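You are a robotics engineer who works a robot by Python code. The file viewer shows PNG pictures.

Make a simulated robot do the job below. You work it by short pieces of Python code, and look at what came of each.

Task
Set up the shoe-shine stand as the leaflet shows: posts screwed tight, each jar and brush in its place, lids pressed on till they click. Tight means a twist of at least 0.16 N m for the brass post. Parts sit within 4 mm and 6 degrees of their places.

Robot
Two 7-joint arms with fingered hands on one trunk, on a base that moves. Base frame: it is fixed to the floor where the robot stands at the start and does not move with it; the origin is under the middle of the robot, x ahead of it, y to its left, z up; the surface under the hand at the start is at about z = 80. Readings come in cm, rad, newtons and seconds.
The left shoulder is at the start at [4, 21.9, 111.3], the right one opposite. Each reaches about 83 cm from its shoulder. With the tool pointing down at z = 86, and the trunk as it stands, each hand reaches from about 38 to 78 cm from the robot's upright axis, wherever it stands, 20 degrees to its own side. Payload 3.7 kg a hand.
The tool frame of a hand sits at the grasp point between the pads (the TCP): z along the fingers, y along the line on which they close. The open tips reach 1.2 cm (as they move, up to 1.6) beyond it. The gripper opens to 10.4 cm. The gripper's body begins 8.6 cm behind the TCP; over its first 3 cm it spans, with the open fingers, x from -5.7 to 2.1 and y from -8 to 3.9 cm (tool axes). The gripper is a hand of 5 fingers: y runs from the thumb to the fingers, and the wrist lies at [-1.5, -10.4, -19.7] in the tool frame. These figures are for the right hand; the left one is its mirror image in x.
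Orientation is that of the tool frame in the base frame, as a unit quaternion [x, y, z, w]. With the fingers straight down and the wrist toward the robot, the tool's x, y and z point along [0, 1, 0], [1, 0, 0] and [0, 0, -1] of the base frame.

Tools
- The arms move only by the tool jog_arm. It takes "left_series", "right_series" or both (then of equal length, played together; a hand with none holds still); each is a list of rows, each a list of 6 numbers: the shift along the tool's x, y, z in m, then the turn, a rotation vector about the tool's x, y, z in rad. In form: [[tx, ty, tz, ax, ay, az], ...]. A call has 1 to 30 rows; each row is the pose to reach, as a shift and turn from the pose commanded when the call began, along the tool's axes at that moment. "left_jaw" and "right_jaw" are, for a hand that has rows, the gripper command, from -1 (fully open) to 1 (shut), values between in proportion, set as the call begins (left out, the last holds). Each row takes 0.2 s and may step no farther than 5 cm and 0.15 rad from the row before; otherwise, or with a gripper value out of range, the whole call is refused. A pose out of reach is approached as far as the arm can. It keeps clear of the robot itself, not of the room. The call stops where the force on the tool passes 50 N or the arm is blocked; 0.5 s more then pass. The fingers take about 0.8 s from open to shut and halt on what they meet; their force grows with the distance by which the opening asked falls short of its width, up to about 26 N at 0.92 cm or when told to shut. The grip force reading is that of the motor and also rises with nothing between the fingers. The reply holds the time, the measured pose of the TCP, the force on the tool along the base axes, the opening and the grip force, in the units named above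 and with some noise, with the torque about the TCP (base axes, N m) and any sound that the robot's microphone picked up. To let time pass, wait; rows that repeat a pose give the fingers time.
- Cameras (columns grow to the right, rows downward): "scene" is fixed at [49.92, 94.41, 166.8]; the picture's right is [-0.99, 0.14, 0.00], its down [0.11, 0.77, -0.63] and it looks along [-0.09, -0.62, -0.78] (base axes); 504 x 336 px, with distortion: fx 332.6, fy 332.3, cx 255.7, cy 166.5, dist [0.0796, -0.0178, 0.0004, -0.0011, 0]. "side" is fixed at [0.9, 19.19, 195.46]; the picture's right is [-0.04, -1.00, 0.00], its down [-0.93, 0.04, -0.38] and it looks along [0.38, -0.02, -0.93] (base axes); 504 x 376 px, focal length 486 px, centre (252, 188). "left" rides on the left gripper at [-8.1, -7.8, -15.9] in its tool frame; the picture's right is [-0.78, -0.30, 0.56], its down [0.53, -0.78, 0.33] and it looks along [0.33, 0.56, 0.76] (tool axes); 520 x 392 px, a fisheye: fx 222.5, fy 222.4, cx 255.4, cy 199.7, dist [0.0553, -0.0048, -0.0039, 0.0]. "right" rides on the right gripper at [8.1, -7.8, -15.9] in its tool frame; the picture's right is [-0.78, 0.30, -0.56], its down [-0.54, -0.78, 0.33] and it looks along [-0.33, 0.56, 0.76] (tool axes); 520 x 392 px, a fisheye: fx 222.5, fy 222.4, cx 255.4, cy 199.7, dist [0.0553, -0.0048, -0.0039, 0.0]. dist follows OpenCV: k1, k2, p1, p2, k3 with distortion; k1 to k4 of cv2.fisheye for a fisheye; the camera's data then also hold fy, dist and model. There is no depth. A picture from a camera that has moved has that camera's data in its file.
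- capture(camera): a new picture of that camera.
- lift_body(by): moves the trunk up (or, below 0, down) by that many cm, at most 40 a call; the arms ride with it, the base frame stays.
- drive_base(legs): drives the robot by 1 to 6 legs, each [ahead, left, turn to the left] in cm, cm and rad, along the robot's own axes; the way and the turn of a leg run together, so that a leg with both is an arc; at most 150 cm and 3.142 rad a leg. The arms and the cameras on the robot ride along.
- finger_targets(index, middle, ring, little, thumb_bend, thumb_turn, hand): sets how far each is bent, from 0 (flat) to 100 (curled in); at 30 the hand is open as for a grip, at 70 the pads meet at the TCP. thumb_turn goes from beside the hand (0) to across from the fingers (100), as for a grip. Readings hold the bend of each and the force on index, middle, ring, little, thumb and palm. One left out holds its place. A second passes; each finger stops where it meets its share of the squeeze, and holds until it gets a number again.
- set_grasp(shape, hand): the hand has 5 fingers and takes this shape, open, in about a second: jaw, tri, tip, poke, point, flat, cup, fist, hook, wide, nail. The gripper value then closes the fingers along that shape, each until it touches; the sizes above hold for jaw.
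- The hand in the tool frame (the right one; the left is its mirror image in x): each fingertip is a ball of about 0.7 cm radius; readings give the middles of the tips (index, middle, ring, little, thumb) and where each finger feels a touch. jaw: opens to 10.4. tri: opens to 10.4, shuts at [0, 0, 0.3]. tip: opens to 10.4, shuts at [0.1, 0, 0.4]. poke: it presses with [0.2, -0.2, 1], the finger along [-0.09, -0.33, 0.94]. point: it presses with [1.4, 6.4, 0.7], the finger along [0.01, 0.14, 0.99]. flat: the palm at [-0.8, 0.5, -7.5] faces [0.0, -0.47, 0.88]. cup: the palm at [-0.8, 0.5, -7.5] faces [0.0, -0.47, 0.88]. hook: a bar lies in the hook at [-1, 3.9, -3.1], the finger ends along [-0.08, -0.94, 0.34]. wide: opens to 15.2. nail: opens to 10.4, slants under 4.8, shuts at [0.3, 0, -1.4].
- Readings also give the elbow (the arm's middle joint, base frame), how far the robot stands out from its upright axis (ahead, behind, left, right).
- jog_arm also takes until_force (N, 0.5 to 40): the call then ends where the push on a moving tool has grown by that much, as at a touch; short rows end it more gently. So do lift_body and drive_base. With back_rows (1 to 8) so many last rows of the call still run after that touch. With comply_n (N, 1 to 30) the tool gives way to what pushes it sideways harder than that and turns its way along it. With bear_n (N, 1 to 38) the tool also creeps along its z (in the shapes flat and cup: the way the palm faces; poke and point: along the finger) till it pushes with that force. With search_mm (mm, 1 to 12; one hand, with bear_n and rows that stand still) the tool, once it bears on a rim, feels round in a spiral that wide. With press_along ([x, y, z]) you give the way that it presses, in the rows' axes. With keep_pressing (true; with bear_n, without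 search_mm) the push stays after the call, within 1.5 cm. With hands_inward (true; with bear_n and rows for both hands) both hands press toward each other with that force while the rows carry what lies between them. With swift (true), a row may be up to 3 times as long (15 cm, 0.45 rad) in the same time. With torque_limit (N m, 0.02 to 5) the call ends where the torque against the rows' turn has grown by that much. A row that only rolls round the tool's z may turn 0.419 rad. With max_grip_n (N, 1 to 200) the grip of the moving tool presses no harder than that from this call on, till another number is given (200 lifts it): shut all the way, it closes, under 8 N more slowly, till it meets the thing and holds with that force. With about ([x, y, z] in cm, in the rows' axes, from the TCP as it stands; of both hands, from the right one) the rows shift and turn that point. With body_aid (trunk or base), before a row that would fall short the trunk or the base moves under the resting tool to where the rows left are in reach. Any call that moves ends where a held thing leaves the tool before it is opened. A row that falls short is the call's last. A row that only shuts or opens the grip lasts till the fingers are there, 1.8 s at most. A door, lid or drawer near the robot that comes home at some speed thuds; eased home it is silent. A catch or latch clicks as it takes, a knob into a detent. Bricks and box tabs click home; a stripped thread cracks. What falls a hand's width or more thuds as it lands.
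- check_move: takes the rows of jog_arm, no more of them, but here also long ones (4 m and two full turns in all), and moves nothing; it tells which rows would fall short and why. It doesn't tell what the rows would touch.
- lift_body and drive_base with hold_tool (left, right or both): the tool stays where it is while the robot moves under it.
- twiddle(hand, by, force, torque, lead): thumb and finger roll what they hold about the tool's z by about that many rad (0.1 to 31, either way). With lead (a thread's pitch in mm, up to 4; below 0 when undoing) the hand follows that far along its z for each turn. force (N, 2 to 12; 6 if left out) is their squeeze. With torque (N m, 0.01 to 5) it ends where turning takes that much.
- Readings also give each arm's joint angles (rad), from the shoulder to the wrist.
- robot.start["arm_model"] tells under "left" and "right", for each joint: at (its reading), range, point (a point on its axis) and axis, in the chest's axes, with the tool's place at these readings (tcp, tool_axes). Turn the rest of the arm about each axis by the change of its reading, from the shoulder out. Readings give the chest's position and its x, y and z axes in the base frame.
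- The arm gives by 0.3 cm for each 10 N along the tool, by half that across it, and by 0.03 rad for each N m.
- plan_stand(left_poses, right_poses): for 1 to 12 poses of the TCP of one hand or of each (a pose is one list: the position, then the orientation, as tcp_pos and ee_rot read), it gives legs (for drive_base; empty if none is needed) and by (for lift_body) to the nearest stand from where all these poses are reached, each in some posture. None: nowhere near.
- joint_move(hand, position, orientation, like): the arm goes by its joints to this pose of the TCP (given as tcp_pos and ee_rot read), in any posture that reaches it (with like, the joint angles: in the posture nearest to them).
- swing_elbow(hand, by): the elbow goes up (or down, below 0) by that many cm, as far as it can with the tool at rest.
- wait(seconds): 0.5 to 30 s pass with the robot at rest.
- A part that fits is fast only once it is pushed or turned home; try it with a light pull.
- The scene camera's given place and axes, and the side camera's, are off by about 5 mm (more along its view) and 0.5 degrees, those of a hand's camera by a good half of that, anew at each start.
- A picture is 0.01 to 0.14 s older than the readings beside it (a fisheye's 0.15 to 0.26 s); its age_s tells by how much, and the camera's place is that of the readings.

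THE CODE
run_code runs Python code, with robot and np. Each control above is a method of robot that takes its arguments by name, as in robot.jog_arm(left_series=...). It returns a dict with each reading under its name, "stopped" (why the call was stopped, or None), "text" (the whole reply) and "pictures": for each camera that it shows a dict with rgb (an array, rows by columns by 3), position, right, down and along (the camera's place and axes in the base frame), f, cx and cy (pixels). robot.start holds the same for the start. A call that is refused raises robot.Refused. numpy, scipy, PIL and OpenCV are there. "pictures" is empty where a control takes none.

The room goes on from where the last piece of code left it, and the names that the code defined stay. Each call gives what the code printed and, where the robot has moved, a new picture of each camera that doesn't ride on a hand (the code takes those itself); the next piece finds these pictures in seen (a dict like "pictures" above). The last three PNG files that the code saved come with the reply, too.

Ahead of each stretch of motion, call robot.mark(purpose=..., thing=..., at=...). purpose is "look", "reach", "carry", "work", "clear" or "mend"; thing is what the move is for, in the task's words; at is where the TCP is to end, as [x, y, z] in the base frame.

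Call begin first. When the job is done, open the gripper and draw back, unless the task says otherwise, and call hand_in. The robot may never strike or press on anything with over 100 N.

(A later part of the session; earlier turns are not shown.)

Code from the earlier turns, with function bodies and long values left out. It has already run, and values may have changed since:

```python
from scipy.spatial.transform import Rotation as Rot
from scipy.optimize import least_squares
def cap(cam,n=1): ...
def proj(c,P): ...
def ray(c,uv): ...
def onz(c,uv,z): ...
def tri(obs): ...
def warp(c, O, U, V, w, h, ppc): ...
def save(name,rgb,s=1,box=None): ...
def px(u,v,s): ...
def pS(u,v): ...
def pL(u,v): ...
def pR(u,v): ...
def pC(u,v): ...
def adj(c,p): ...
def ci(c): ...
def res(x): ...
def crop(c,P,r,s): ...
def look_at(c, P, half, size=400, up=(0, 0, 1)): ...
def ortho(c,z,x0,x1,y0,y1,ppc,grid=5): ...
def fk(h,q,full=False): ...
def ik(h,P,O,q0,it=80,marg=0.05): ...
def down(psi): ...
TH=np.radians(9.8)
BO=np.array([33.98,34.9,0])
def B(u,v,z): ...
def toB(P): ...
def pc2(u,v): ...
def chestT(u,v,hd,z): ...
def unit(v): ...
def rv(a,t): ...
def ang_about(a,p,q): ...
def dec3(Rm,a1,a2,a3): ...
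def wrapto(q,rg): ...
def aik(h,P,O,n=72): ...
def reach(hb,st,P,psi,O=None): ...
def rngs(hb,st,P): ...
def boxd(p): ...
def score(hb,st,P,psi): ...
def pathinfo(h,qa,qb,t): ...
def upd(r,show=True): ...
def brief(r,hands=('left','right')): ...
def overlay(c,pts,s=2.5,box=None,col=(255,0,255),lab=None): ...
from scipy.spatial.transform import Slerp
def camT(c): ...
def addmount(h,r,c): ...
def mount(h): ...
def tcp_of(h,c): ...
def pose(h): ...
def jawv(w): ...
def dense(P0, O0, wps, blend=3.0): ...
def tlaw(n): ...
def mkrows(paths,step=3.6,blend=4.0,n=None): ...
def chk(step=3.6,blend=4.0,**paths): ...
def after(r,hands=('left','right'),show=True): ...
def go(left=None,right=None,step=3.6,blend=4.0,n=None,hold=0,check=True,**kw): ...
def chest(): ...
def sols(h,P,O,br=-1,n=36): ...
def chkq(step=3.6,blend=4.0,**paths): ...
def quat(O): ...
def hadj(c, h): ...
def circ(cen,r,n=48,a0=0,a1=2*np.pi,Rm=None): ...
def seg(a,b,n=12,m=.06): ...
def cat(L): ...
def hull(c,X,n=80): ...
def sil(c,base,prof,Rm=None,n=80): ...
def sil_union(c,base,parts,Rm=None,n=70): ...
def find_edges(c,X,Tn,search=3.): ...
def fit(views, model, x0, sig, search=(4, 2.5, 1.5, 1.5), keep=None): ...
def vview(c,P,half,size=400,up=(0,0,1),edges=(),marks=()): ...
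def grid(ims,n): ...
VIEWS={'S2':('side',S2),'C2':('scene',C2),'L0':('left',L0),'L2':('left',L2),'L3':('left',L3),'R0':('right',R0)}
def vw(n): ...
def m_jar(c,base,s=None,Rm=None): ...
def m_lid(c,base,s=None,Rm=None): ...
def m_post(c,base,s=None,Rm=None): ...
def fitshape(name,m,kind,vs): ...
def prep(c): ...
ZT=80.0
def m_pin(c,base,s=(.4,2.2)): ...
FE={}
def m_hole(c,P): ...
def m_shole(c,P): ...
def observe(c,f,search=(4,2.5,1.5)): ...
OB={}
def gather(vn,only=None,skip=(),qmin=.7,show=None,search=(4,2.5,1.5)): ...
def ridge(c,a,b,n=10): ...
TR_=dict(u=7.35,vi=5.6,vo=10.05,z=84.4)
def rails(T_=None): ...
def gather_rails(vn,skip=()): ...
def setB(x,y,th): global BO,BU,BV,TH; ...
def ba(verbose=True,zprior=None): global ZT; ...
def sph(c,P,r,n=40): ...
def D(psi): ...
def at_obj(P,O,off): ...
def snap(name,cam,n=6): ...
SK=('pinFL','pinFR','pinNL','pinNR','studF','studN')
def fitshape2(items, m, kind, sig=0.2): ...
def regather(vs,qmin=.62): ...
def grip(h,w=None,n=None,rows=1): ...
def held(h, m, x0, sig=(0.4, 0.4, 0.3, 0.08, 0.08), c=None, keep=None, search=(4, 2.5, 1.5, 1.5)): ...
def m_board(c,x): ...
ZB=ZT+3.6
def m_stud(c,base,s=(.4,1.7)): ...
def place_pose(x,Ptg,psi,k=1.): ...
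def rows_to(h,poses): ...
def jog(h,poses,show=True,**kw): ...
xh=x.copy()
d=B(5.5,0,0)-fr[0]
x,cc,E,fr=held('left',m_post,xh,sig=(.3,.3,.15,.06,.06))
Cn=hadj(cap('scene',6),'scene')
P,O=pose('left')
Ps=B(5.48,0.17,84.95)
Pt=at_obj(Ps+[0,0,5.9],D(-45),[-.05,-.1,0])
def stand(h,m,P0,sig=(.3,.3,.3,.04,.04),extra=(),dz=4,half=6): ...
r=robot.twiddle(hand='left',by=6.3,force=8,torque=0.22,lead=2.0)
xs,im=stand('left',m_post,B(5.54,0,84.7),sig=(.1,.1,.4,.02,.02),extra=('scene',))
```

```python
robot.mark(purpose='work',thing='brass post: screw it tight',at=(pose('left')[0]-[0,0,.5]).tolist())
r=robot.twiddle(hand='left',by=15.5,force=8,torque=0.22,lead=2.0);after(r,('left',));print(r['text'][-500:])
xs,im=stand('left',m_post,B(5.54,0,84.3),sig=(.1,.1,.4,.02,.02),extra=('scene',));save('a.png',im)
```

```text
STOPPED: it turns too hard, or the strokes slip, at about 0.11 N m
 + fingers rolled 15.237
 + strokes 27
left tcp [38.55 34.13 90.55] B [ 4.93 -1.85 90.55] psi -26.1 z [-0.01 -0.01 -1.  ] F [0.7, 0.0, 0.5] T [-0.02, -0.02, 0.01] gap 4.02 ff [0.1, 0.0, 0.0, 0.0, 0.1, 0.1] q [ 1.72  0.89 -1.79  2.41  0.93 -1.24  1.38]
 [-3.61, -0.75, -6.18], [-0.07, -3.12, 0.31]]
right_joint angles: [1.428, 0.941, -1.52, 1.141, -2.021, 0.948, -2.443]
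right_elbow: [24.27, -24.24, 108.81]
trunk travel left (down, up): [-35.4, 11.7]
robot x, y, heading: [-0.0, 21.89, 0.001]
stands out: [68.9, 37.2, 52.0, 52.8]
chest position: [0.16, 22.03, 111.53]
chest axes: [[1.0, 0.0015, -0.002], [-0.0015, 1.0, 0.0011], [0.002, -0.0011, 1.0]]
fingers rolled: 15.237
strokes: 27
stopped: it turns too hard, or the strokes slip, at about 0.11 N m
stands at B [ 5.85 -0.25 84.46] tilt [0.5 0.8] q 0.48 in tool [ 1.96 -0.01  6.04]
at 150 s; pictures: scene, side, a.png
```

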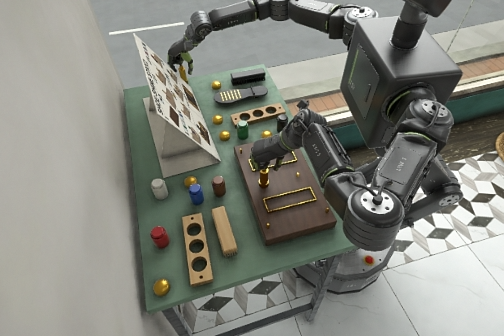

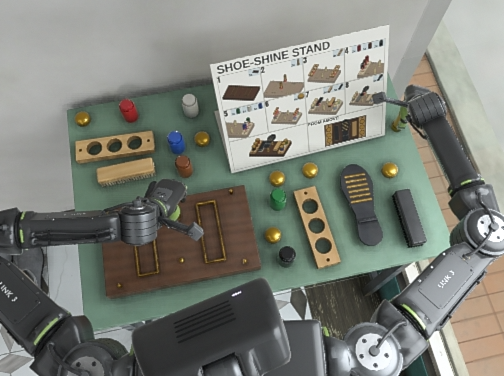

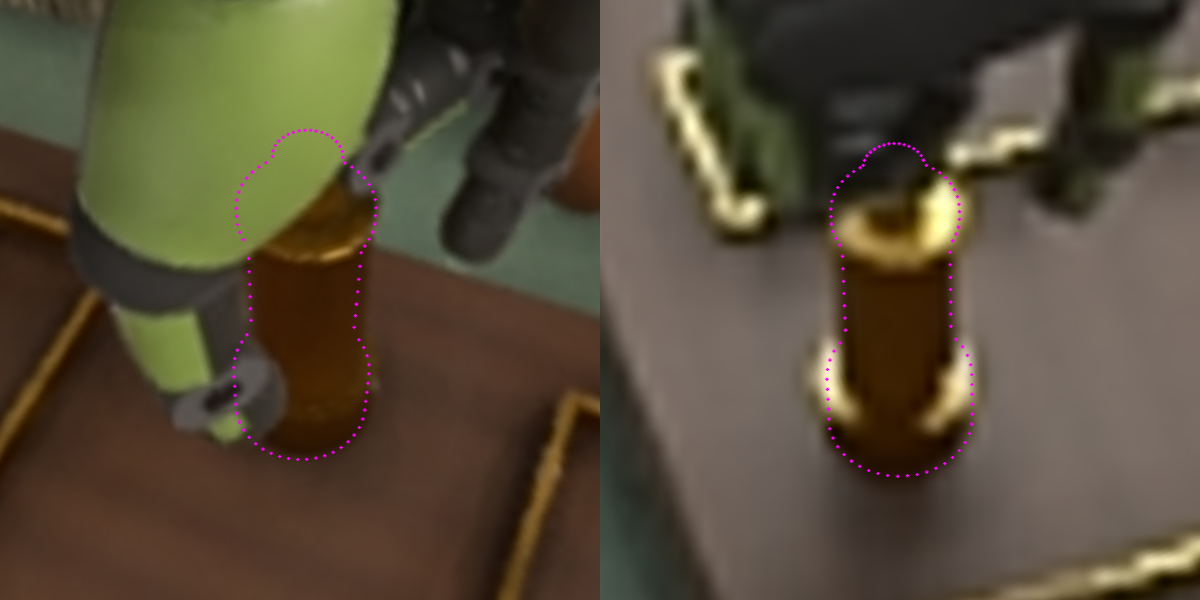

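```python
BOARD0=(BO.copy(),TH)
def board_fit(views,show=True,x0=None,iters=3):
    x=np.array([BO[0],BO[1],TH]) if x0 is None else np.array(x0,float)
    for it in range(iters):
        setB(*x);data=[]
        for c in views:
            for i,(a,b) in enumerate(rails()):
                X,uv,nn=ridge(c,B(*a,TR_['z']),B(*b,TR_['z']),12 if i%4<2 else 6)
                if len(X): data.append((c,np.array([toB(p) for p in X]),uv,nn))
        def rr(x):
            cs_,sn=np.cos(x[2]),np.sin(x[2])
            return np.concatenate([((proj(c,np.c_[x[0]+cs_*q[:,0]-sn*q[:,1],x[1]+sn*q[:,0]+cs_*q[:,1],q[:,2]])-uv)*nn).sum(1) for c,q,uv,nn in data])
        o=least_squares(rr,x,loss='cauchy',f_scale=.3 if it else 1.);x=o.x
    setB(*x)
    if show: print('board',x[:2],'%.2f deg'%np.degrees(x[2]),'n',len(o.fun),'med res %.2f'%np.median(np.abs(o.fun)))
    return x
def now(cam,n=6): return hadj(prep(cap(cam,n)),cam)
Sn,Cn,Ln=now('side'),now('scene'),now('left')
print(BOARD0[0],np.degrees(BOARD0[1]))
for v in([Sn],[Cn],[Ln],[Sn,Cn,Ln]): board_fit(v)
def rails_pts(): return np.vstack([seg(B(*a,TR_['z']),B(*b,TR_['z']),8,0)[0] for a,b in rails()])
save('a.png',overlay(Ln,rails_pts(),2.5))
xs,im=stand('left',m_post,B(5.5,0,84.2),sig=(.15,.15,.4,.01,.01),extra=('scene',));save('b.png',im)
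print(r['text'])
```

```text
[33.38 35.11  0.  ] 9.78590934530973
board [33.85 34.99] 8.85 deg n 26 med res 0.05
board [33.86 34.98] 8.72 deg n 53 med res 0.06
board [33.99 34.77] 10.48 deg n 68 med res 0.10
board [33.99 34.78] 10.42 deg n 145 med res 0.42
stands at B [ 5.43  0.07 84.41] tilt [ 0.08 -0.18] q 0.60 in tool [1.97 0.13 6.09]
clock: 150.2
left_tcp_pos: [38.55, 34.13, 90.55]
left_ee_rot: [0.8, 0.6, -0.005, 0.001]
left_contact_force: [0.7, 0.0, 0.5]
left_wrist_torque: [-0.02, -0.02, 0.01]
left_finger_gap: 4.02
left_grip_force: 0.0
left_shape: tip
left_bend: [53.0, 93.0, 95.0, 96.0, 55.0, 100.0]
left_finger forces: [0.1, 0.0, 0.0, 0.0, 0.1, 0.1]
left_fingertips: [[-0.02, 2.78, 0.41], [0.79, -0.4, -4.68], [2.49, -0.72, -5.64], [3.61, -0.78, -6.13], [0.04, -2.89, 0.29]]
left_joint angles: [1.724, 0.892, -1.792, 2.414, 0.925, -1.244, 1.381]
left_elbow: [25.48, 67.45, 114.73]
right_tcp_pos: [63.53, -22.62, 85.97]
right_ee_rot: [0.819, 0.574, -0.001, -0.001]
right_contact_force: [0.4, -0.5, 0.5]
right_wrist_torque: [0.01, 0.01, 0.02]
right_finger_gap: 4.72
right_grip_force: 0.1
right_shape: tip
right_bend: [52.0, 93.0, 95.0, 96.0, 50.0, 100.0]
right_finger forces: [0.1, 0.2, 0.0, 0.0, 0.0, 0.0]
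right_fingertips: [[-0.04, 2.99, 0.38], [-0.93, -0.28, -4.62], [-2.49, -0.74, -5.46], [-3.61, -0.75, -6.18], [-0.07, -3.12, 0.31]]
right_joint angles: [1.428, 0.941, -1.52, 1.141, -2.021, 0.948, -2.443]
right_elbow: [24.27, -24.24, 108.81]
trunk travel left (down, up): [-35.4, 11.7]
robot x, y, heading: [-0.0, 21.89, 0.001]
stands out: [68.9, 37.2, 52.0, 52.8]
chest position: [0.16, 22.03, 111.53]
chest axes: [[1.0, 0.0015, -0.002], [-0.0015, 1.0, 0.0011], [0.002, -0.0011, 1.0]]
fingers rolled: 15.237
strokes: 27
stopped: it turns too hard, or the strokes slip, at about 0.11 N m
at 150 s; pictures: a.png, b.png
```

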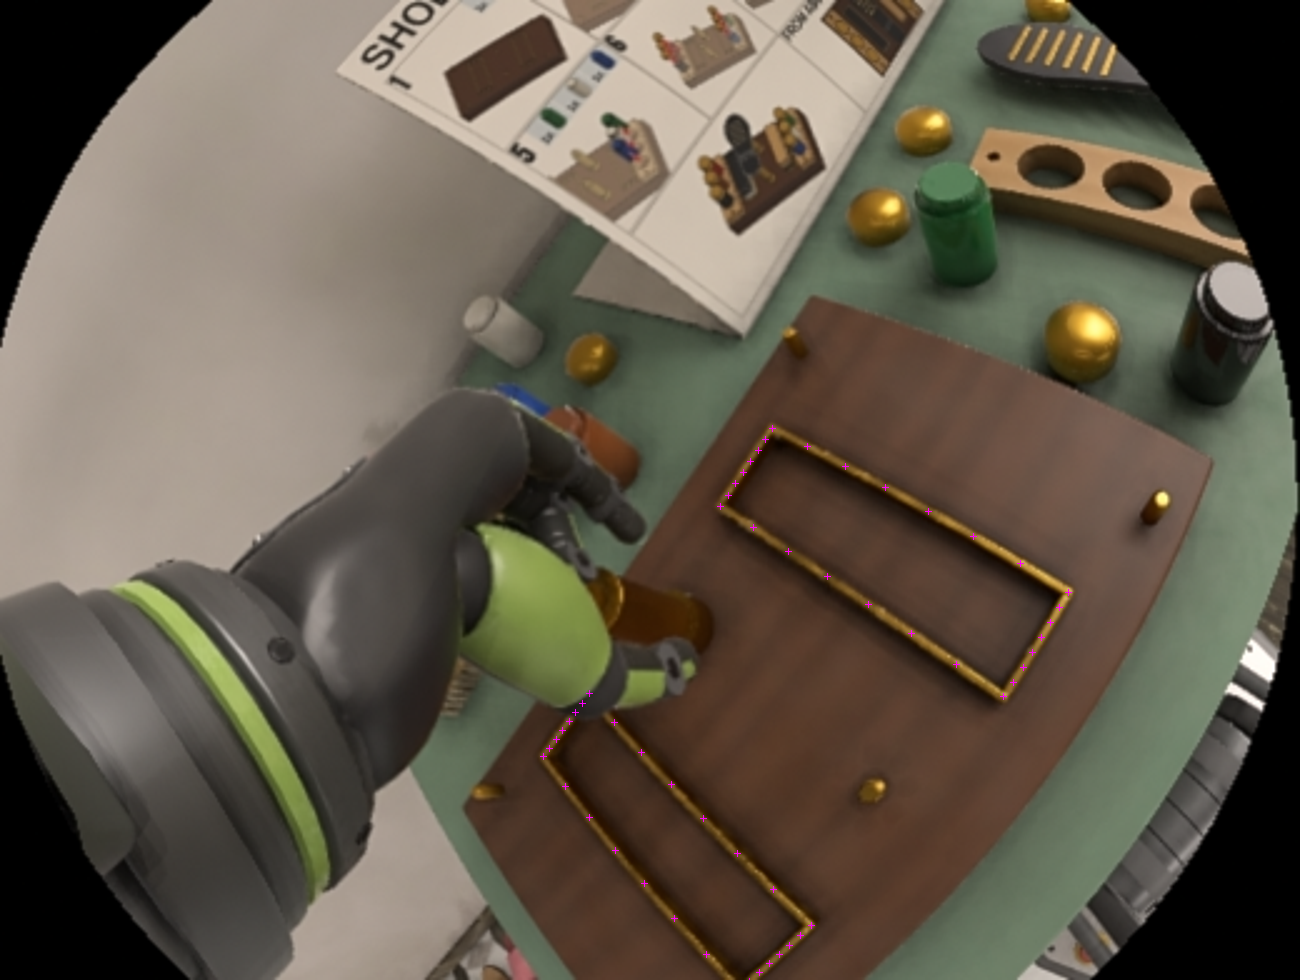

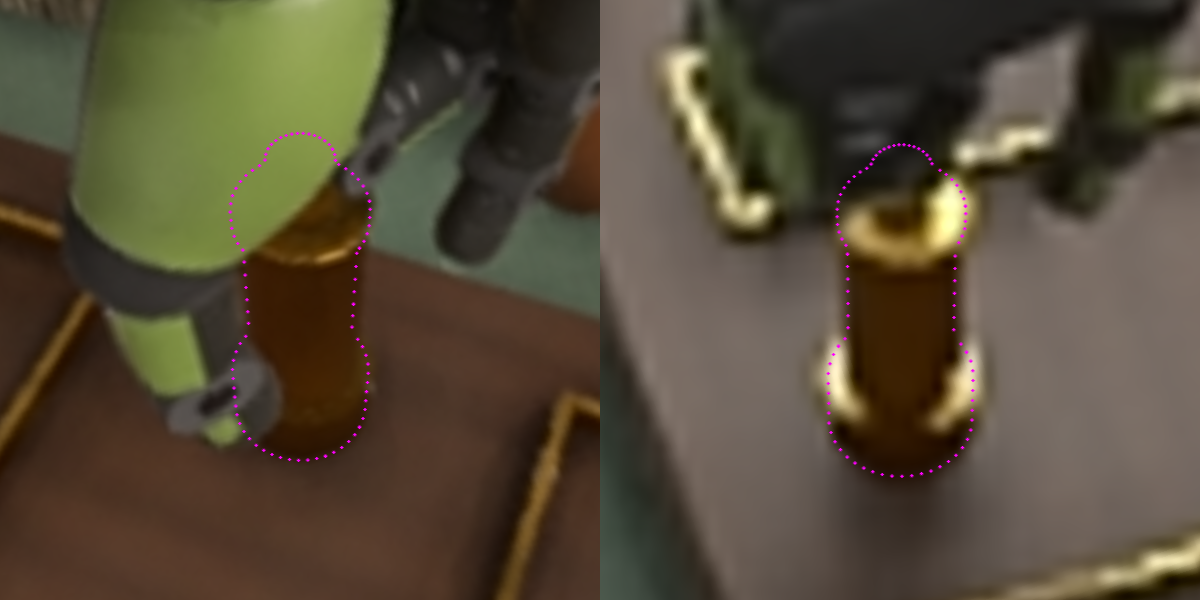

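```python
snap('L6','left');gather('L6',skip=SK+('blue','brown','rk1_4','rk1_3','rk1_0'),qmin=.75)
snap('S6','side',10);gather('S6',skip=SK,qmin=.75)
for i in range(2):
    for v in([vw('S6')],[Cn],[vw('L6')]): board_fit(v,iters=5)
board_fit([vw('L6')],iters=5)
save('a.png',overlay(vw('S6'),rails_pts(),6,(80,170,290,320)))
save('b.png',overlay(Cn,rails_pts(),7,(210,120,360,260)))
```

```text
L6  white(-2.8,2.2) green(-5.0,-2.6) lid4(-5.7,-0.6)
S6  red(0.0,-0.0) white(0.0,-0.1) blue(0.1,0.1) brown(-0.1,-0.1) green(0.1,0.1) black(-0.0,0.0) lid1(-0.0,0.0) lid4(-0.2,-0.2) lid6(-0.4,-0.7) rk1_0(0.1,0.0) rk1_1(0.0,0.1) rk1_2(0.0,0.0) rk1_3(0.1,0.0) rk1_4(-0.1,0.1) rk2_0(0.1,0.0) rk2_1(0.1,0.0) rk2_2(0.1,0.1) rk2_3(0.1,0.0) rk2_4(0.1,-0.0)
board [33.85 34.99] 8.86 deg n 29 med res 0.05
board [33.86 34.98] 8.72 deg n 53 med res 0.06
board [33.99 34.77] 10.48 deg n 68 med res 0.09
board [33.85 34.99] 8.86 deg n 29 med res 0.05
board [33.86 34.98] 8.72 deg n 53 med res 0.06
board [33.99 34.77] 10.48 deg n 68 med res 0.09
board [33.99 34.77] 10.48 deg n 68 med res 0.09
at 150 s; pictures: a.png, b.png
```

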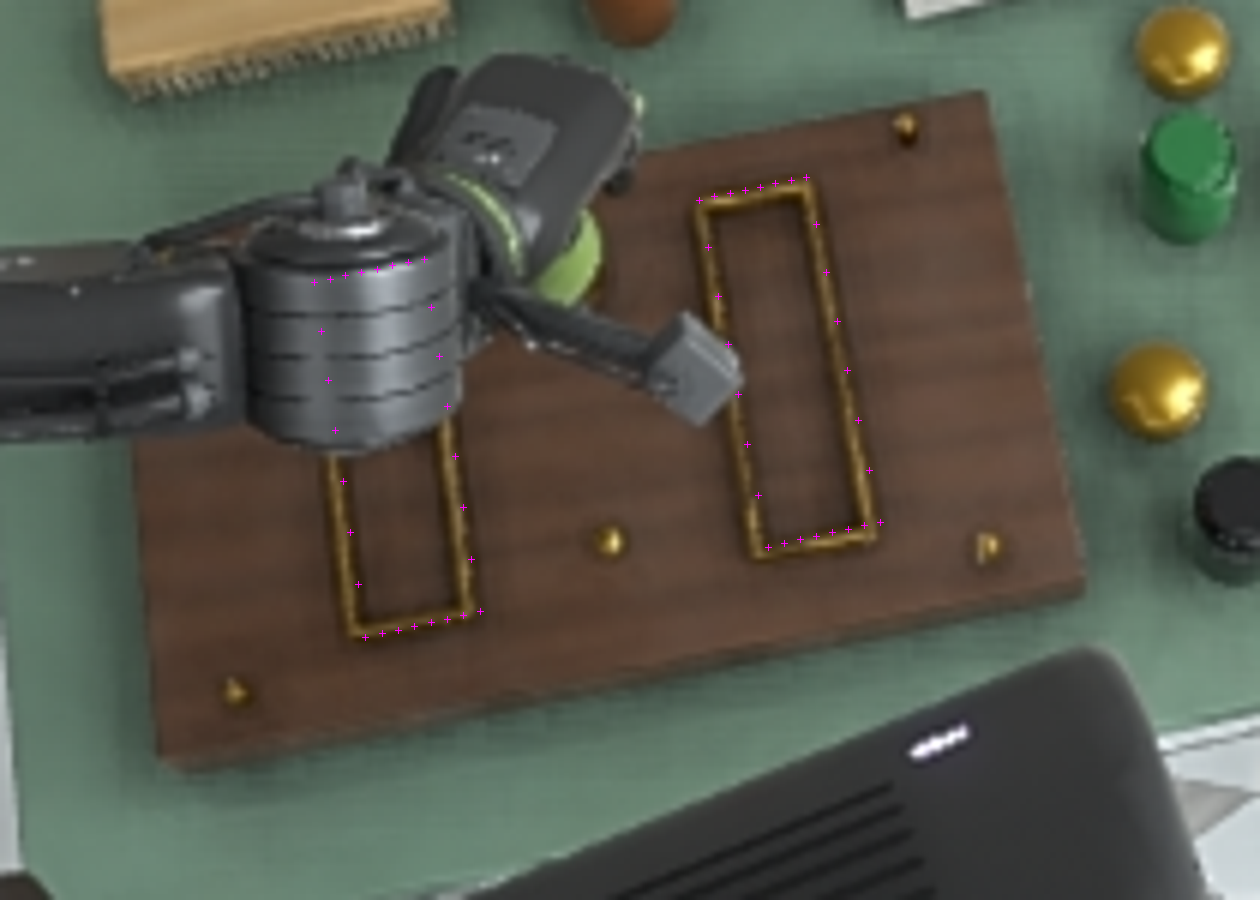

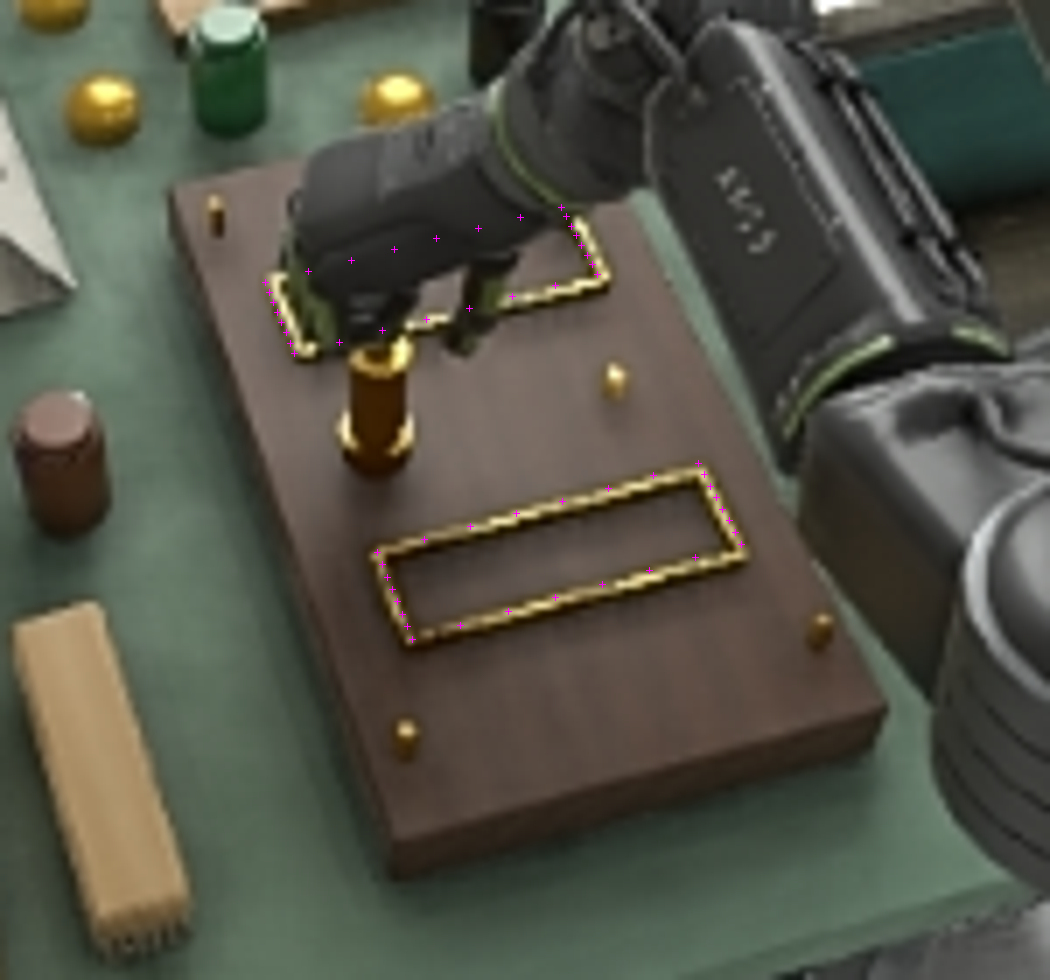

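```python
for k in [k for k in OB if k[0] in('L6','S6')]: OB.pop(k)
del VIEWS['L6']
board_fit([vw('S6'),Cn],iters=4);del VIEWS['S6']
P,O=pose('left');O1=D(-29)
Pt=at_obj(B(5.5,0,90.25),O1,[0,-.1,0])
robot.mark(purpose='mend',thing='brass post: centre the pinch again',at=Pt.tolist())
r=go(left=[(np.r_[Pt[:2],P[2]],O1),(Pt,O1)],step=1,blend=.5,hold=1)
Ln=now('left');b=board_fit([Ln])
xs,im=stand('left',m_post,B(5.5,0,84.2),sig=(.15,.15,.4,.01,.01),extra=('scene',));save('a.png',im)
```

```text
board [33.86 34.98] 8.76 deg n 80 med res 0.06
 + right_touch [None, [-0.44, 0.06, -2.56], None, None, None]
 + left joints allow a turn about the tool's z of [4.014, -1.745]
left tcp [39.33 35.94 90.12] B [ 5.55  0.11 90.12] psi -29.8 z [-0. -0. -1.] F [1.3, -0.3, 0.6] T [0.01, 0.0, 0.01] gap 4.02 ff [0.0, 0.1, 0.1, 0.1, 0.0, 0.0] q [ 1.72  0.98 -1.81  2.4   0.94 -1.16  1.23]
board [33.87 35.08] 8.78 deg n 68 med res 0.27
stands at B [ 5.46  0.01 84.34] tilt [-0.1   0.05] q 0.71 in tool [-0.03  0.03  5.85]
at 151 s; pictures: scene, side, a.png
```

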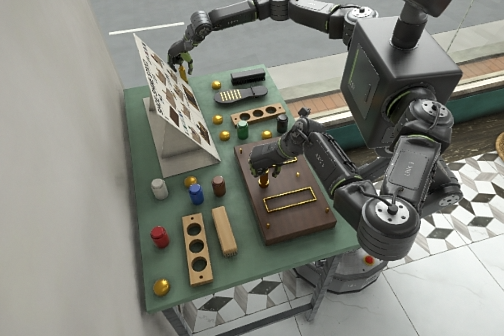

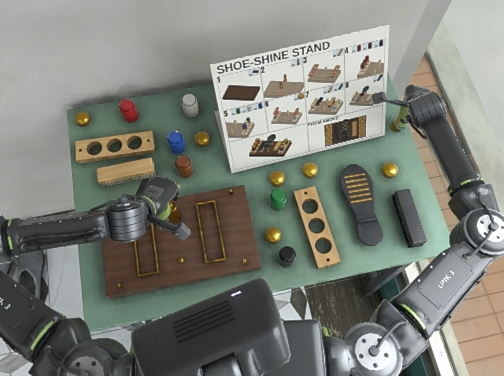

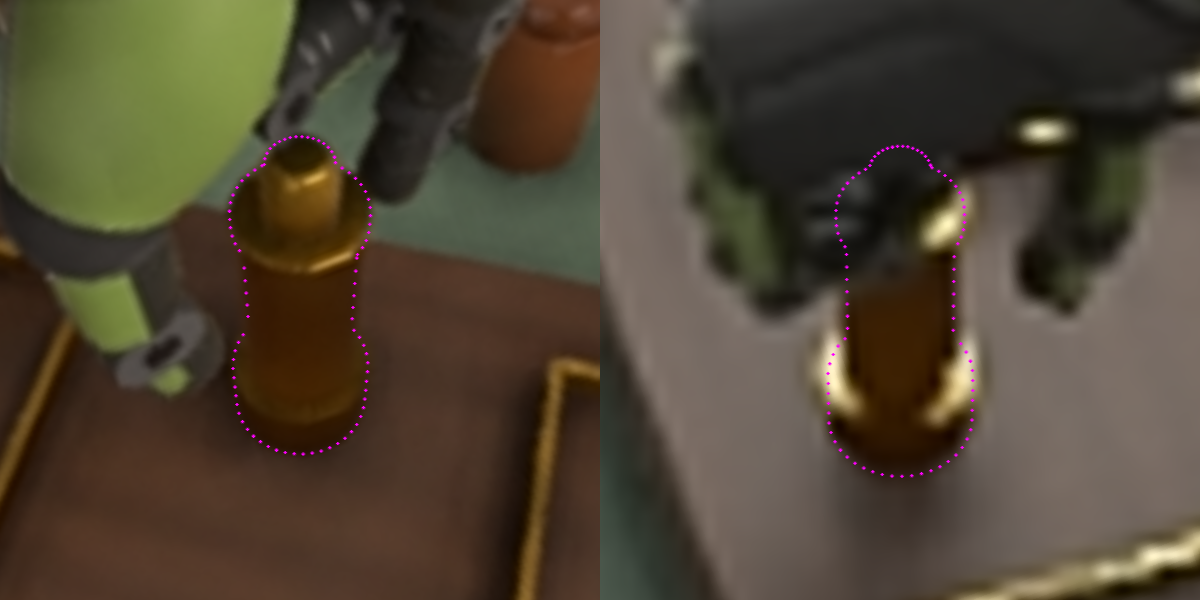

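```python
robot.mark(purpose='work',thing='brass post: screw it tight',at=pose('left')[0].tolist())
r=grip('left',n=200)
rows=[[0,0,0,0,0,0.05*(i+1)] for i in range(22)]
print(robot.check_move(left_series=rows)['text'][:200])
r=robot.jog_arm(left_series=rows,torque_limit=0.22);after(r,('left',));print(r['left_fingertips'])
```

```text
+ left_mean force [1.07, -0.3, -0.22]
 + left_touch [[-0.03, 1.31, 0.36], None, None, None, [-0.01, -1.15, 0.35]]
 + right_mean force [0.12, -0.27, 0.56]
 + right_touch [None, [-0.47, 0.1, -2.55], None, None, None]
 + left joints allow a turn about the tool's z of [4.014, -1.745]
left tcp [39.27 36.02 90.26] B [ 5.48  0.11 90.26] psi -29.8 z [ 0. -0. -1.] F [3.3, 0.0, 0.3] T [-0.02, -0.07, 0.04] gap 1.58 ff [26.7, 0.1, 0.1, 0.0, 24.5, 0.1] q [ 1.72  0.98 -1.81  2.4   0.93 -1.16  1.23]
 tips [[-0.04, 1.68, 0.43], [0.81, -0.36, -5.19], [2.51, -0.7, -6.12], [3.59, -0.7, -6.59], [-0.1, -1.63, 0.38]] grip 26.6
every row is in reach
left fingertips at the last pose, as now bent (base frame): [[39.5, 34.2, 89.7], [40.0, 36.4, 95.3], [41.7, 36.9, 96.2], [42.8, 37.0, 96.7], [39.0, 37.5, 89.8]]
STOPPED: stopped in row 10 (left hand): the torque grew by the amount asked; the commanded pose is now the measured one
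 + left_touch [[0.02, 1.32, 0.29], None, None, None, [-0.3, -1.19, 0.24]]
 + right_touch [None, [-0.5, 0.16, -2.54], None, None, None]
 + left joints allow a turn about the tool's z of [3.491, -2.269]
 + stopped in row 10 (left hand) the torque grew by the amount asked; the commanded pose is now the measured one
left tcp [39.32 36.05 90.26] B [ 5.54  0.13 90.26] psi -55.2 z [ 0. -0. -1.] F [0.7, 0.4, -0.1] T [-0.01, -0.06, 0.18] gap 1.53 ff [24.3, 0.0, 0.1, 0.0, 24.3, 0.0] q [ 1.77  1.07 -1.86  2.29  1.23 -0.84  0.56]
[[-0.04, 1.68, 0.43], [0.84, -0.26, -5.9], [2.5, -0.39, -6.48], [3.65, -0.62, -7.05], [-0.23, -1.71, 0.35]]
at 157 s; pictures: scene, side
```

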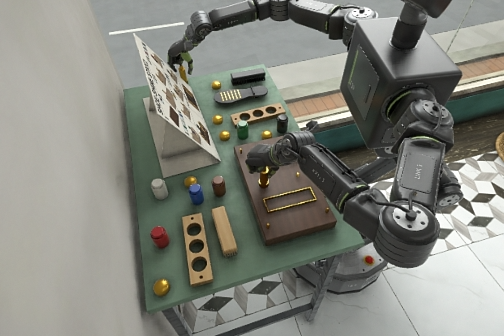

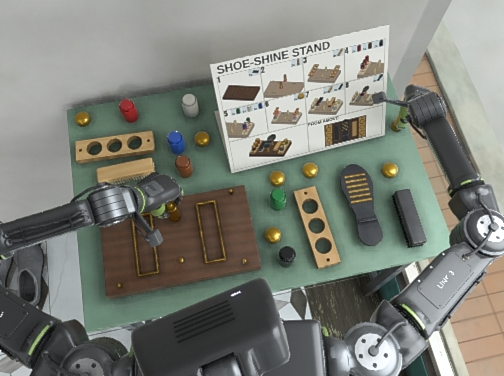

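```python
def torq(h,n=3):
    T_=[]
    for i in range(n):
        r=robot.wait(seconds=0.5);upd(r,False);T_.append(r[h+'_wrist_torque'])
    print(np.array(T_)[:,2],'mean',np.mean(T_,0),'F',r[h+'_mean force']);return r
r=torq('left',3)
```

```text
[0.24 0.25 0.29] mean [ 0.01 -0.03  0.26] F [0.45, -0.15, -0.12]
at 159 s; pictures: scene, side
```

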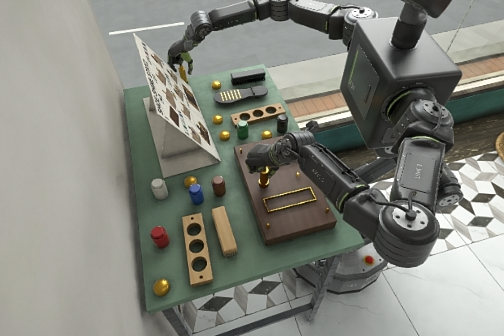

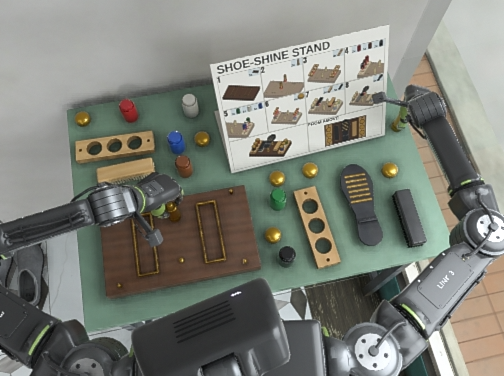

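```python
xs,im=stand('left',m_post,B(5.5,0,84.2),sig=(.15,.15,.4,.01,.01),extra=('scene',))
x2,im2=stand('right',m_post,FE['post2']['P'],sig=(.4,.4,.03,.04,.04));save('a.png',np.hstack([im,im2]))
print(toB(FE['post2']['P']))
```

```text
stands at B [ 5.45  0.13 84.29] tilt [-0.1   0.14] q 0.67 in tool [-0.08 -0.03  5.76]
stands at B [ 20.36 -61.49  80.5 ] tilt [-0.07  0.01] q 0.71 in tool [-0.07 -0.21  5.59]
[ 20.33 -61.49  80.5 ]
at 159 s; pictures: a.png
```

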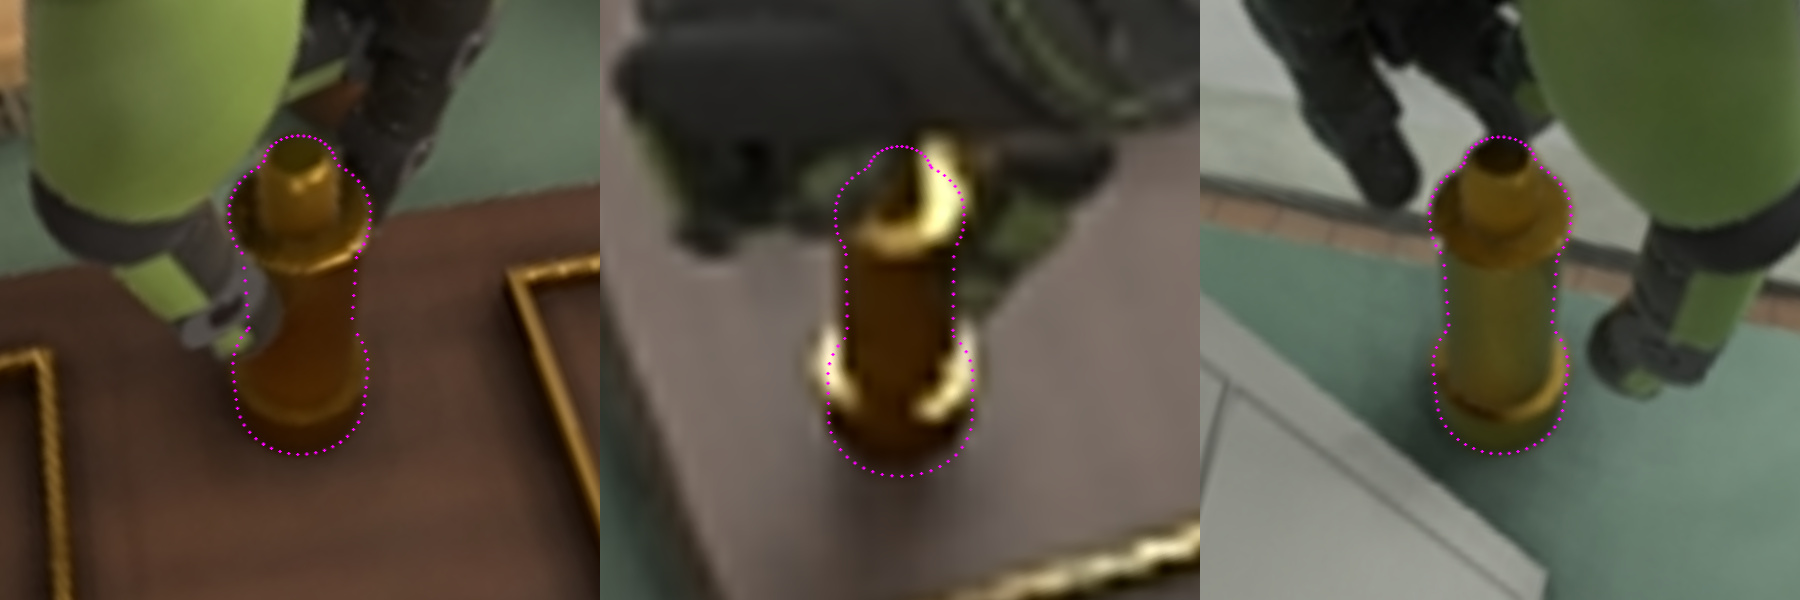

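```python
def go(left=None,right=None,step=3.6,blend=4.0,n=None,hold=0,pre=0,check=True,show=True,**kw):
    paths={h:w for h,w in(('left',left),('right',right)) if w is not None}
    rows=mkrows(paths,step,blend,n)
    if check:
        t=robot.check_move(**rows)['text']
        if not t.startswith('every row is in reach'): print('NOT MOVED:',t);raise RuntimeError('reach')
    for k in rows: rows[k]=[[0]*6]*pre+rows[k]+[rows[k][-1]]*hold
    r=robot.jog_arm(**rows,**kw);return after(r,tuple(paths),show)
def brief(r,hands=('left','right')):
    if r.get('stopped'): print('STOPPED:',r['stopped'])
    known=set(robot.start.keys())
    for k,v in r.items():
        if k not in known and 'joints allow' not in k and not k.startswith('stopped') and not any(k.startswith(h) for h in('left','right') if h not in hands): print(' +',k,v)
    for h in hands:
        O=Rot.from_quat(r[h+'_ee_rot']).as_matrix()
        print(h,'B',toB(np.array(r[h+'_tcp_pos'])),'psi %.1f'%(np.degrees(np.arctan2(O[1,1],O[0,1])-TH)),'z',O[:,2],'F',r[h+'_contact_force'],'T',r[h+'_wrist_torque'],'gap',r[h+'_finger_gap'],'ff',r[h+'_finger forces'],'q',np.array(r[h+'_joint angles']))
def rackpose(rk):
    Ps=np.array([FE['%s_%d'%(rk,i)]['P'] for i in range(5)]);d=unit(Ps[4]-Ps[0]);return Ps.mean(0),np.degrees(np.arctan2(d[1],d[0])),(Ps-Ps.mean(0))@d
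c1,a1,sp=rackpose('rk1');print(c1,a1,sp,rackpose('rk2'))
Or1=down(a1-90);hov1=np.r_[c1[:2],91]-Or1[:,1]*1.0
P,O=pose('left');Pr,Or=pose('right')
g2=at_obj(x2[:3]+[0,0,5.85],Or,[0.0,-.1,0])
robot.mark(purpose='clear',thing='far brass post; on to the left rack',at=hov1.tolist())
r=go(left=[(P+[0,0,6],O),(B(16,6,96),D(-25)),(hov1,Or1)],right=[(g2,Or)],pre=1,blend=3,left_jaw=jawv(4.6),hold=1)
robot.mark(purpose='reach',thing='brass post (right one)',at=g2.tolist())
r=grip('right',n=18)
x,cc,E,fr=held('right',m_post,[0,-.1,pose('right')[0][2]-ZT,0,0],sig=(.4,.4,.05,.08,.08));xh=x.copy()
snap('L7','left');gather('L7',skip=SK,qmin=.72,show='c.png')
save('a.png',VIEWS['L7'][1]['rgb'],2.5)
```

```text
[60.24 52.24 82.36] 96.63361363230028 [-8.79 -5.18  0.01  5.2   8.75] (array([36.2 ,  1.8 , 82.36]), np.float64(12.753895866054107), array([-8.78, -5.18,  0.  ,  5.19,  8.76]))
left B [27.87 12.69 90.95] psi -2.7 z [ 0. -0. -1.] F [0.3, 0.3, -0.1] T [0.01, -0.02, 0.0] gap 4.53 ff [0.0, 0.0, 0.1, 0.1, 0.1, 0.1] q [ 1.76  0.93 -1.85  1.6   1.16 -0.99  0.94]
right B [ 20.38 -61.56  86.23] psi -28.7 z [-0.  0. -1.] F [0.5, 0.2, -0.7] T [0.0, -0.02, -0.02] gap 4.72 ff [0.0, 0.0, 0.0, 0.1, 0.0, 0.0] q [ 1.44  0.95 -1.52  1.15 -2.02  0.95 -2.44]
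 + right_mean force [0.36, -0.23, 0.02]
 + right_touch [[0.43, 1.24, 0.34], None, None, None, [0.03, -1.37, 0.17]]
right B [ 20.38 -61.57  86.2 ] psi -28.7 z [-0.  0. -1.] F [0.1, 0.8, -0.3] T [0.0, -0.02, 0.01] gap 2.38 ff [14.5, 0.0, 0.0, 0.0, 14.3, 0.0] q [ 1.43  0.95 -1.52  1.16 -2.02  0.95 -2.44]
 tips [[0.36, 1.56, 0.3], [-0.86, -0.37, -5.26], [-2.34, -0.67, -5.96], [-3.56, -0.78, -6.53], [0.07, -1.74, 0.19]] grip 18.0
held [ 0.22 -0.17  5.74] tilt deg [-1.21  0.19] q 0.74
L7  red(-0.3,0.7) white(-0.4,1.0) blue(-0.9,1.2) brown(-1.1,1.1) rk1_0(-0.7,0.7) rk1_1(-0.7,0.6) rk1_2(-0.5,0.5)
at 165 s; pictures: scene, side, c.png, a.png
```

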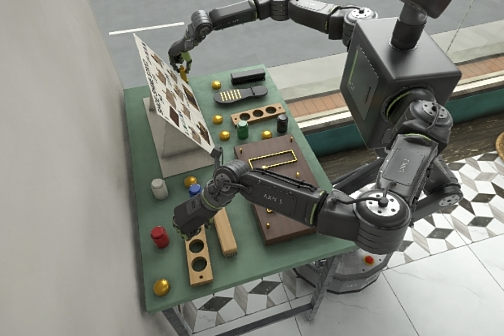

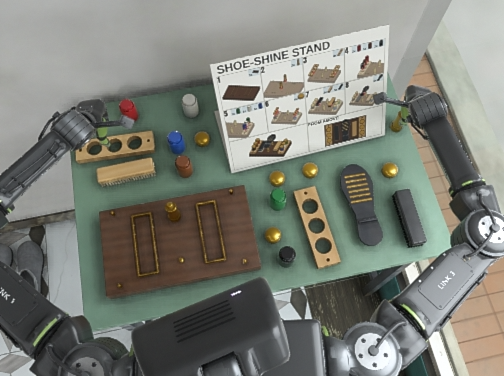

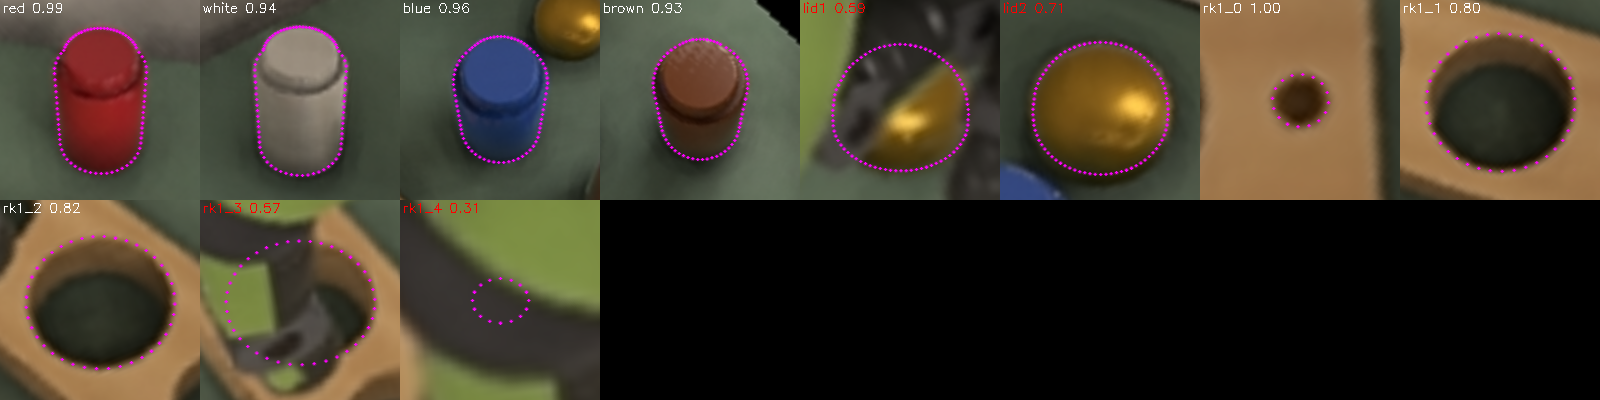

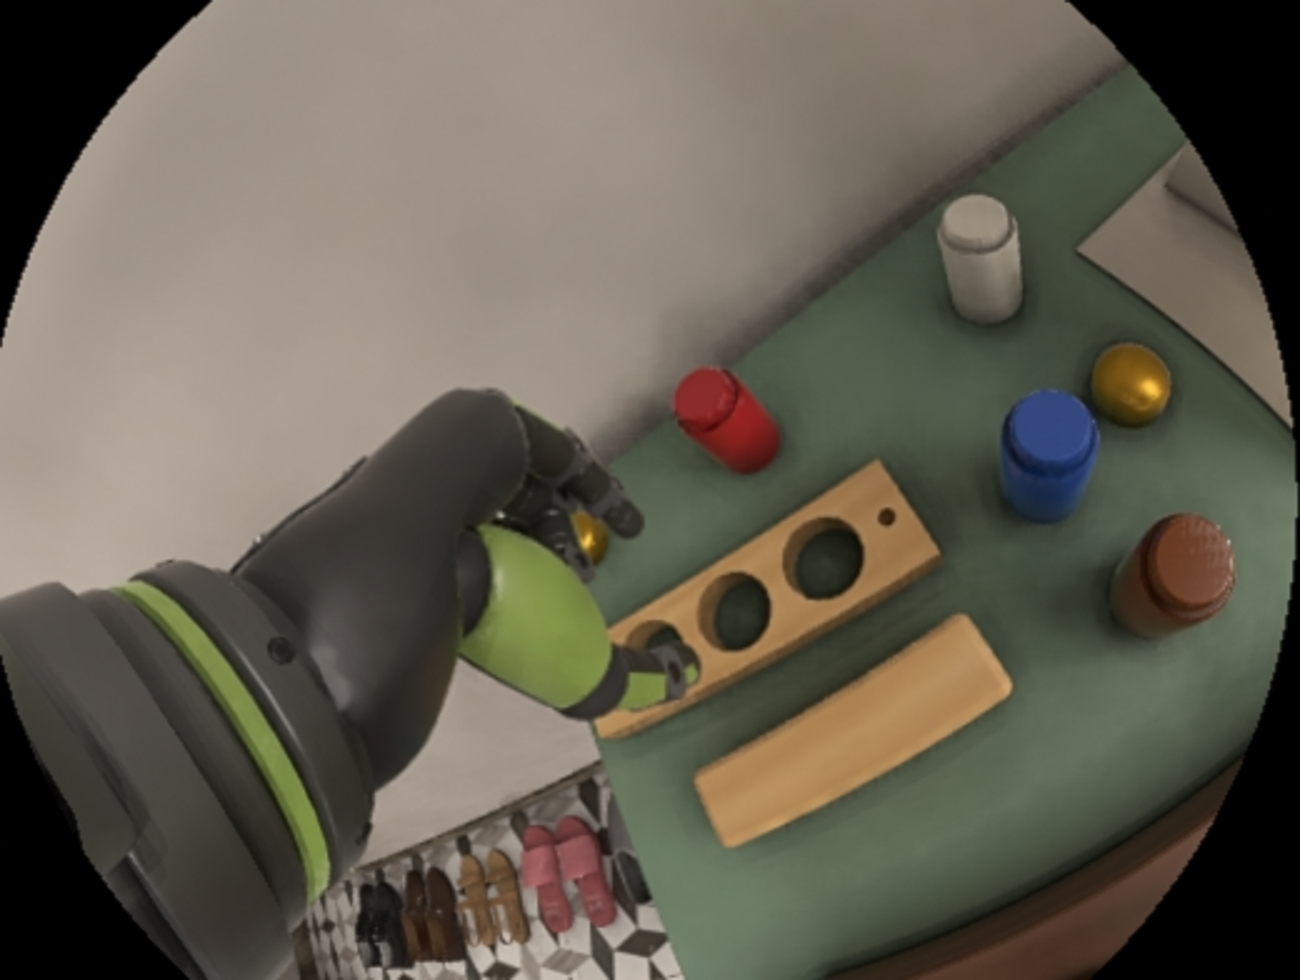

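```python
FE['post2']['gone']=True
def ba2(**k):
    global BOARD0
    cur=np.array([BO[0],BO[1],TH]);old=np.array([BOARD0[0][0],BOARD0[0][1],BOARD0[1]]);setB(*old);ba(**k)
    BOARD0=(BO.copy(),TH);setB(*(cur+np.array([BO[0],BO[1],TH])-old))
ba2()
P,O=pose('right')
for psi in(45,55,65):
    hov,Oh=place_pose(xh,B(-5.5,0,87.0),psi,0)
    path=[(P+[0,0,7],O),(B(12,-54,96),D(-15)),(B(-3,-12,96),D(psi-8)),(hov+[0,0,2.5],Oh),(hov,Oh)]
    print(psi,chkq(right=path+[(hov-[0,0,2.5],Oh),(hov-[0,0,2.5],D(psi-45))]))
```

```text
side [ 0.52  0.32  0.25  0.01 -0.08 -0.02] sd [0.27 0.34 0.28 0.16 0.12 0.08]
scene [ 0.31  0.2   0.1  -0.1  -0.07 -0.03] sd [0.25 0.26 0.25 0.11 0.13 0.1 ]
left [ 0.17  0.46 -0.86 -0.09 -0.36  0.13] sd [0.17 0.12 0.23 0.07 0.07 0.06]
right [-0.22 -0.09 -0.5  -0.35 -0.34 -0.03] sd [0.2  0.14 0.26 0.13 0.2  0.1 ]
ZT 80.42 rack 82.28 board [33.36 35.08  0.  ] 9.83 {'u': 7.29, 'vi': 5.59, 'vo': 9.98, 'z': 85.05} sd [0.3  0.3  0.07 0.08 0.  ]
S2 0.11/0.11; C2 0.12/0.19; L0 0.14/0.08; L2 0.10/0.09; L3 0.16/0.13; R0 0.13/0.07; L4 0.11/0.49; R4 0.14/0.00; L5 0.26/0.11; R5 0.00/0.00; L7 0.06/0.00
45 every row is in reach
55 every row is in reach
65 every row is in reach
at 165 s; pictures: scene, side
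```

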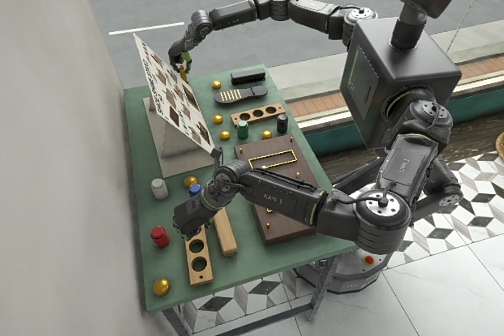

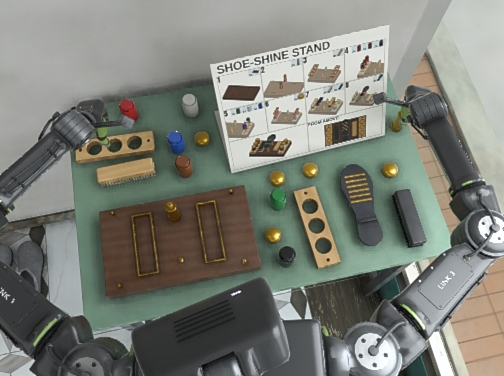

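```python
PS2=60
hov,Oh=place_pose(xh,B(-5.5,0,87.2),PS2,0)
robot.mark(purpose='carry',thing='brass post (right one) to the near stud',at=hov.tolist())
r=go(right=[(P+[0,0,7],O),(B(12,-54,96),D(-15)),(B(-3,-12,96),D(PS2-10)),(hov+[0,0,2.5],Oh),(hov,Oh)],step=3.6,blend=4,hold=1)
snap('R8','right');gather('R8',skip=SK,qmin=.72,show='c.png')
b0=np.array([BO[0],BO[1],TH]);print(b0);board_fit([vw('R8')])
x,cc,E,fr=held('right',m_post,xh,sig=(.4,.4,.1,.08,.08),c=VIEWS['R8'][1]);print('base in B',toB(fr[0]),'axis',fr[1][:,2])
save('a.png',overlay(vw('R8'),rails_pts(),2.5))
Cn=now('scene');Sn=now('side')
save('b.png',np.hstack([vview(c,fr[0]+[0,0,2],6,600,edges=[m_post(c,fr[0],None,fr[1]),m_stud(c,B(-5.5,0,ZB))]) for c in(cc,Cn,Sn)]))
```

```text
+ right_touch [[0.41, 1.28, 0.42], None, None, None, [0.47, -1.38, 0.22]]
right B [-5.3  -0.14 92.86] psi 59.7 z [ 0.  0. -1.] F [0.2, 0.3, -3.6] T [0.03, -0.02, 0.06] gap 2.17 ff [15.0, 0.1, 0.0, 0.1, 14.6, 0.0] q [ 1.58  0.2  -1.53  2.16 -2.02  1.15 -2.27]
R8 
[33.84 35.05  0.15]
board [33.92 34.75] 8.95 deg n 54 med res 0.13
held [ 0.48 -0.24  5.77] tilt deg [-0.33  0.07] q 0.81
base in B [-5.85  0.44 87.2 ] axis [-0.   -0.01  1.  ]
at 171 s; pictures: scene, side, c.png, a.png, b.png
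```

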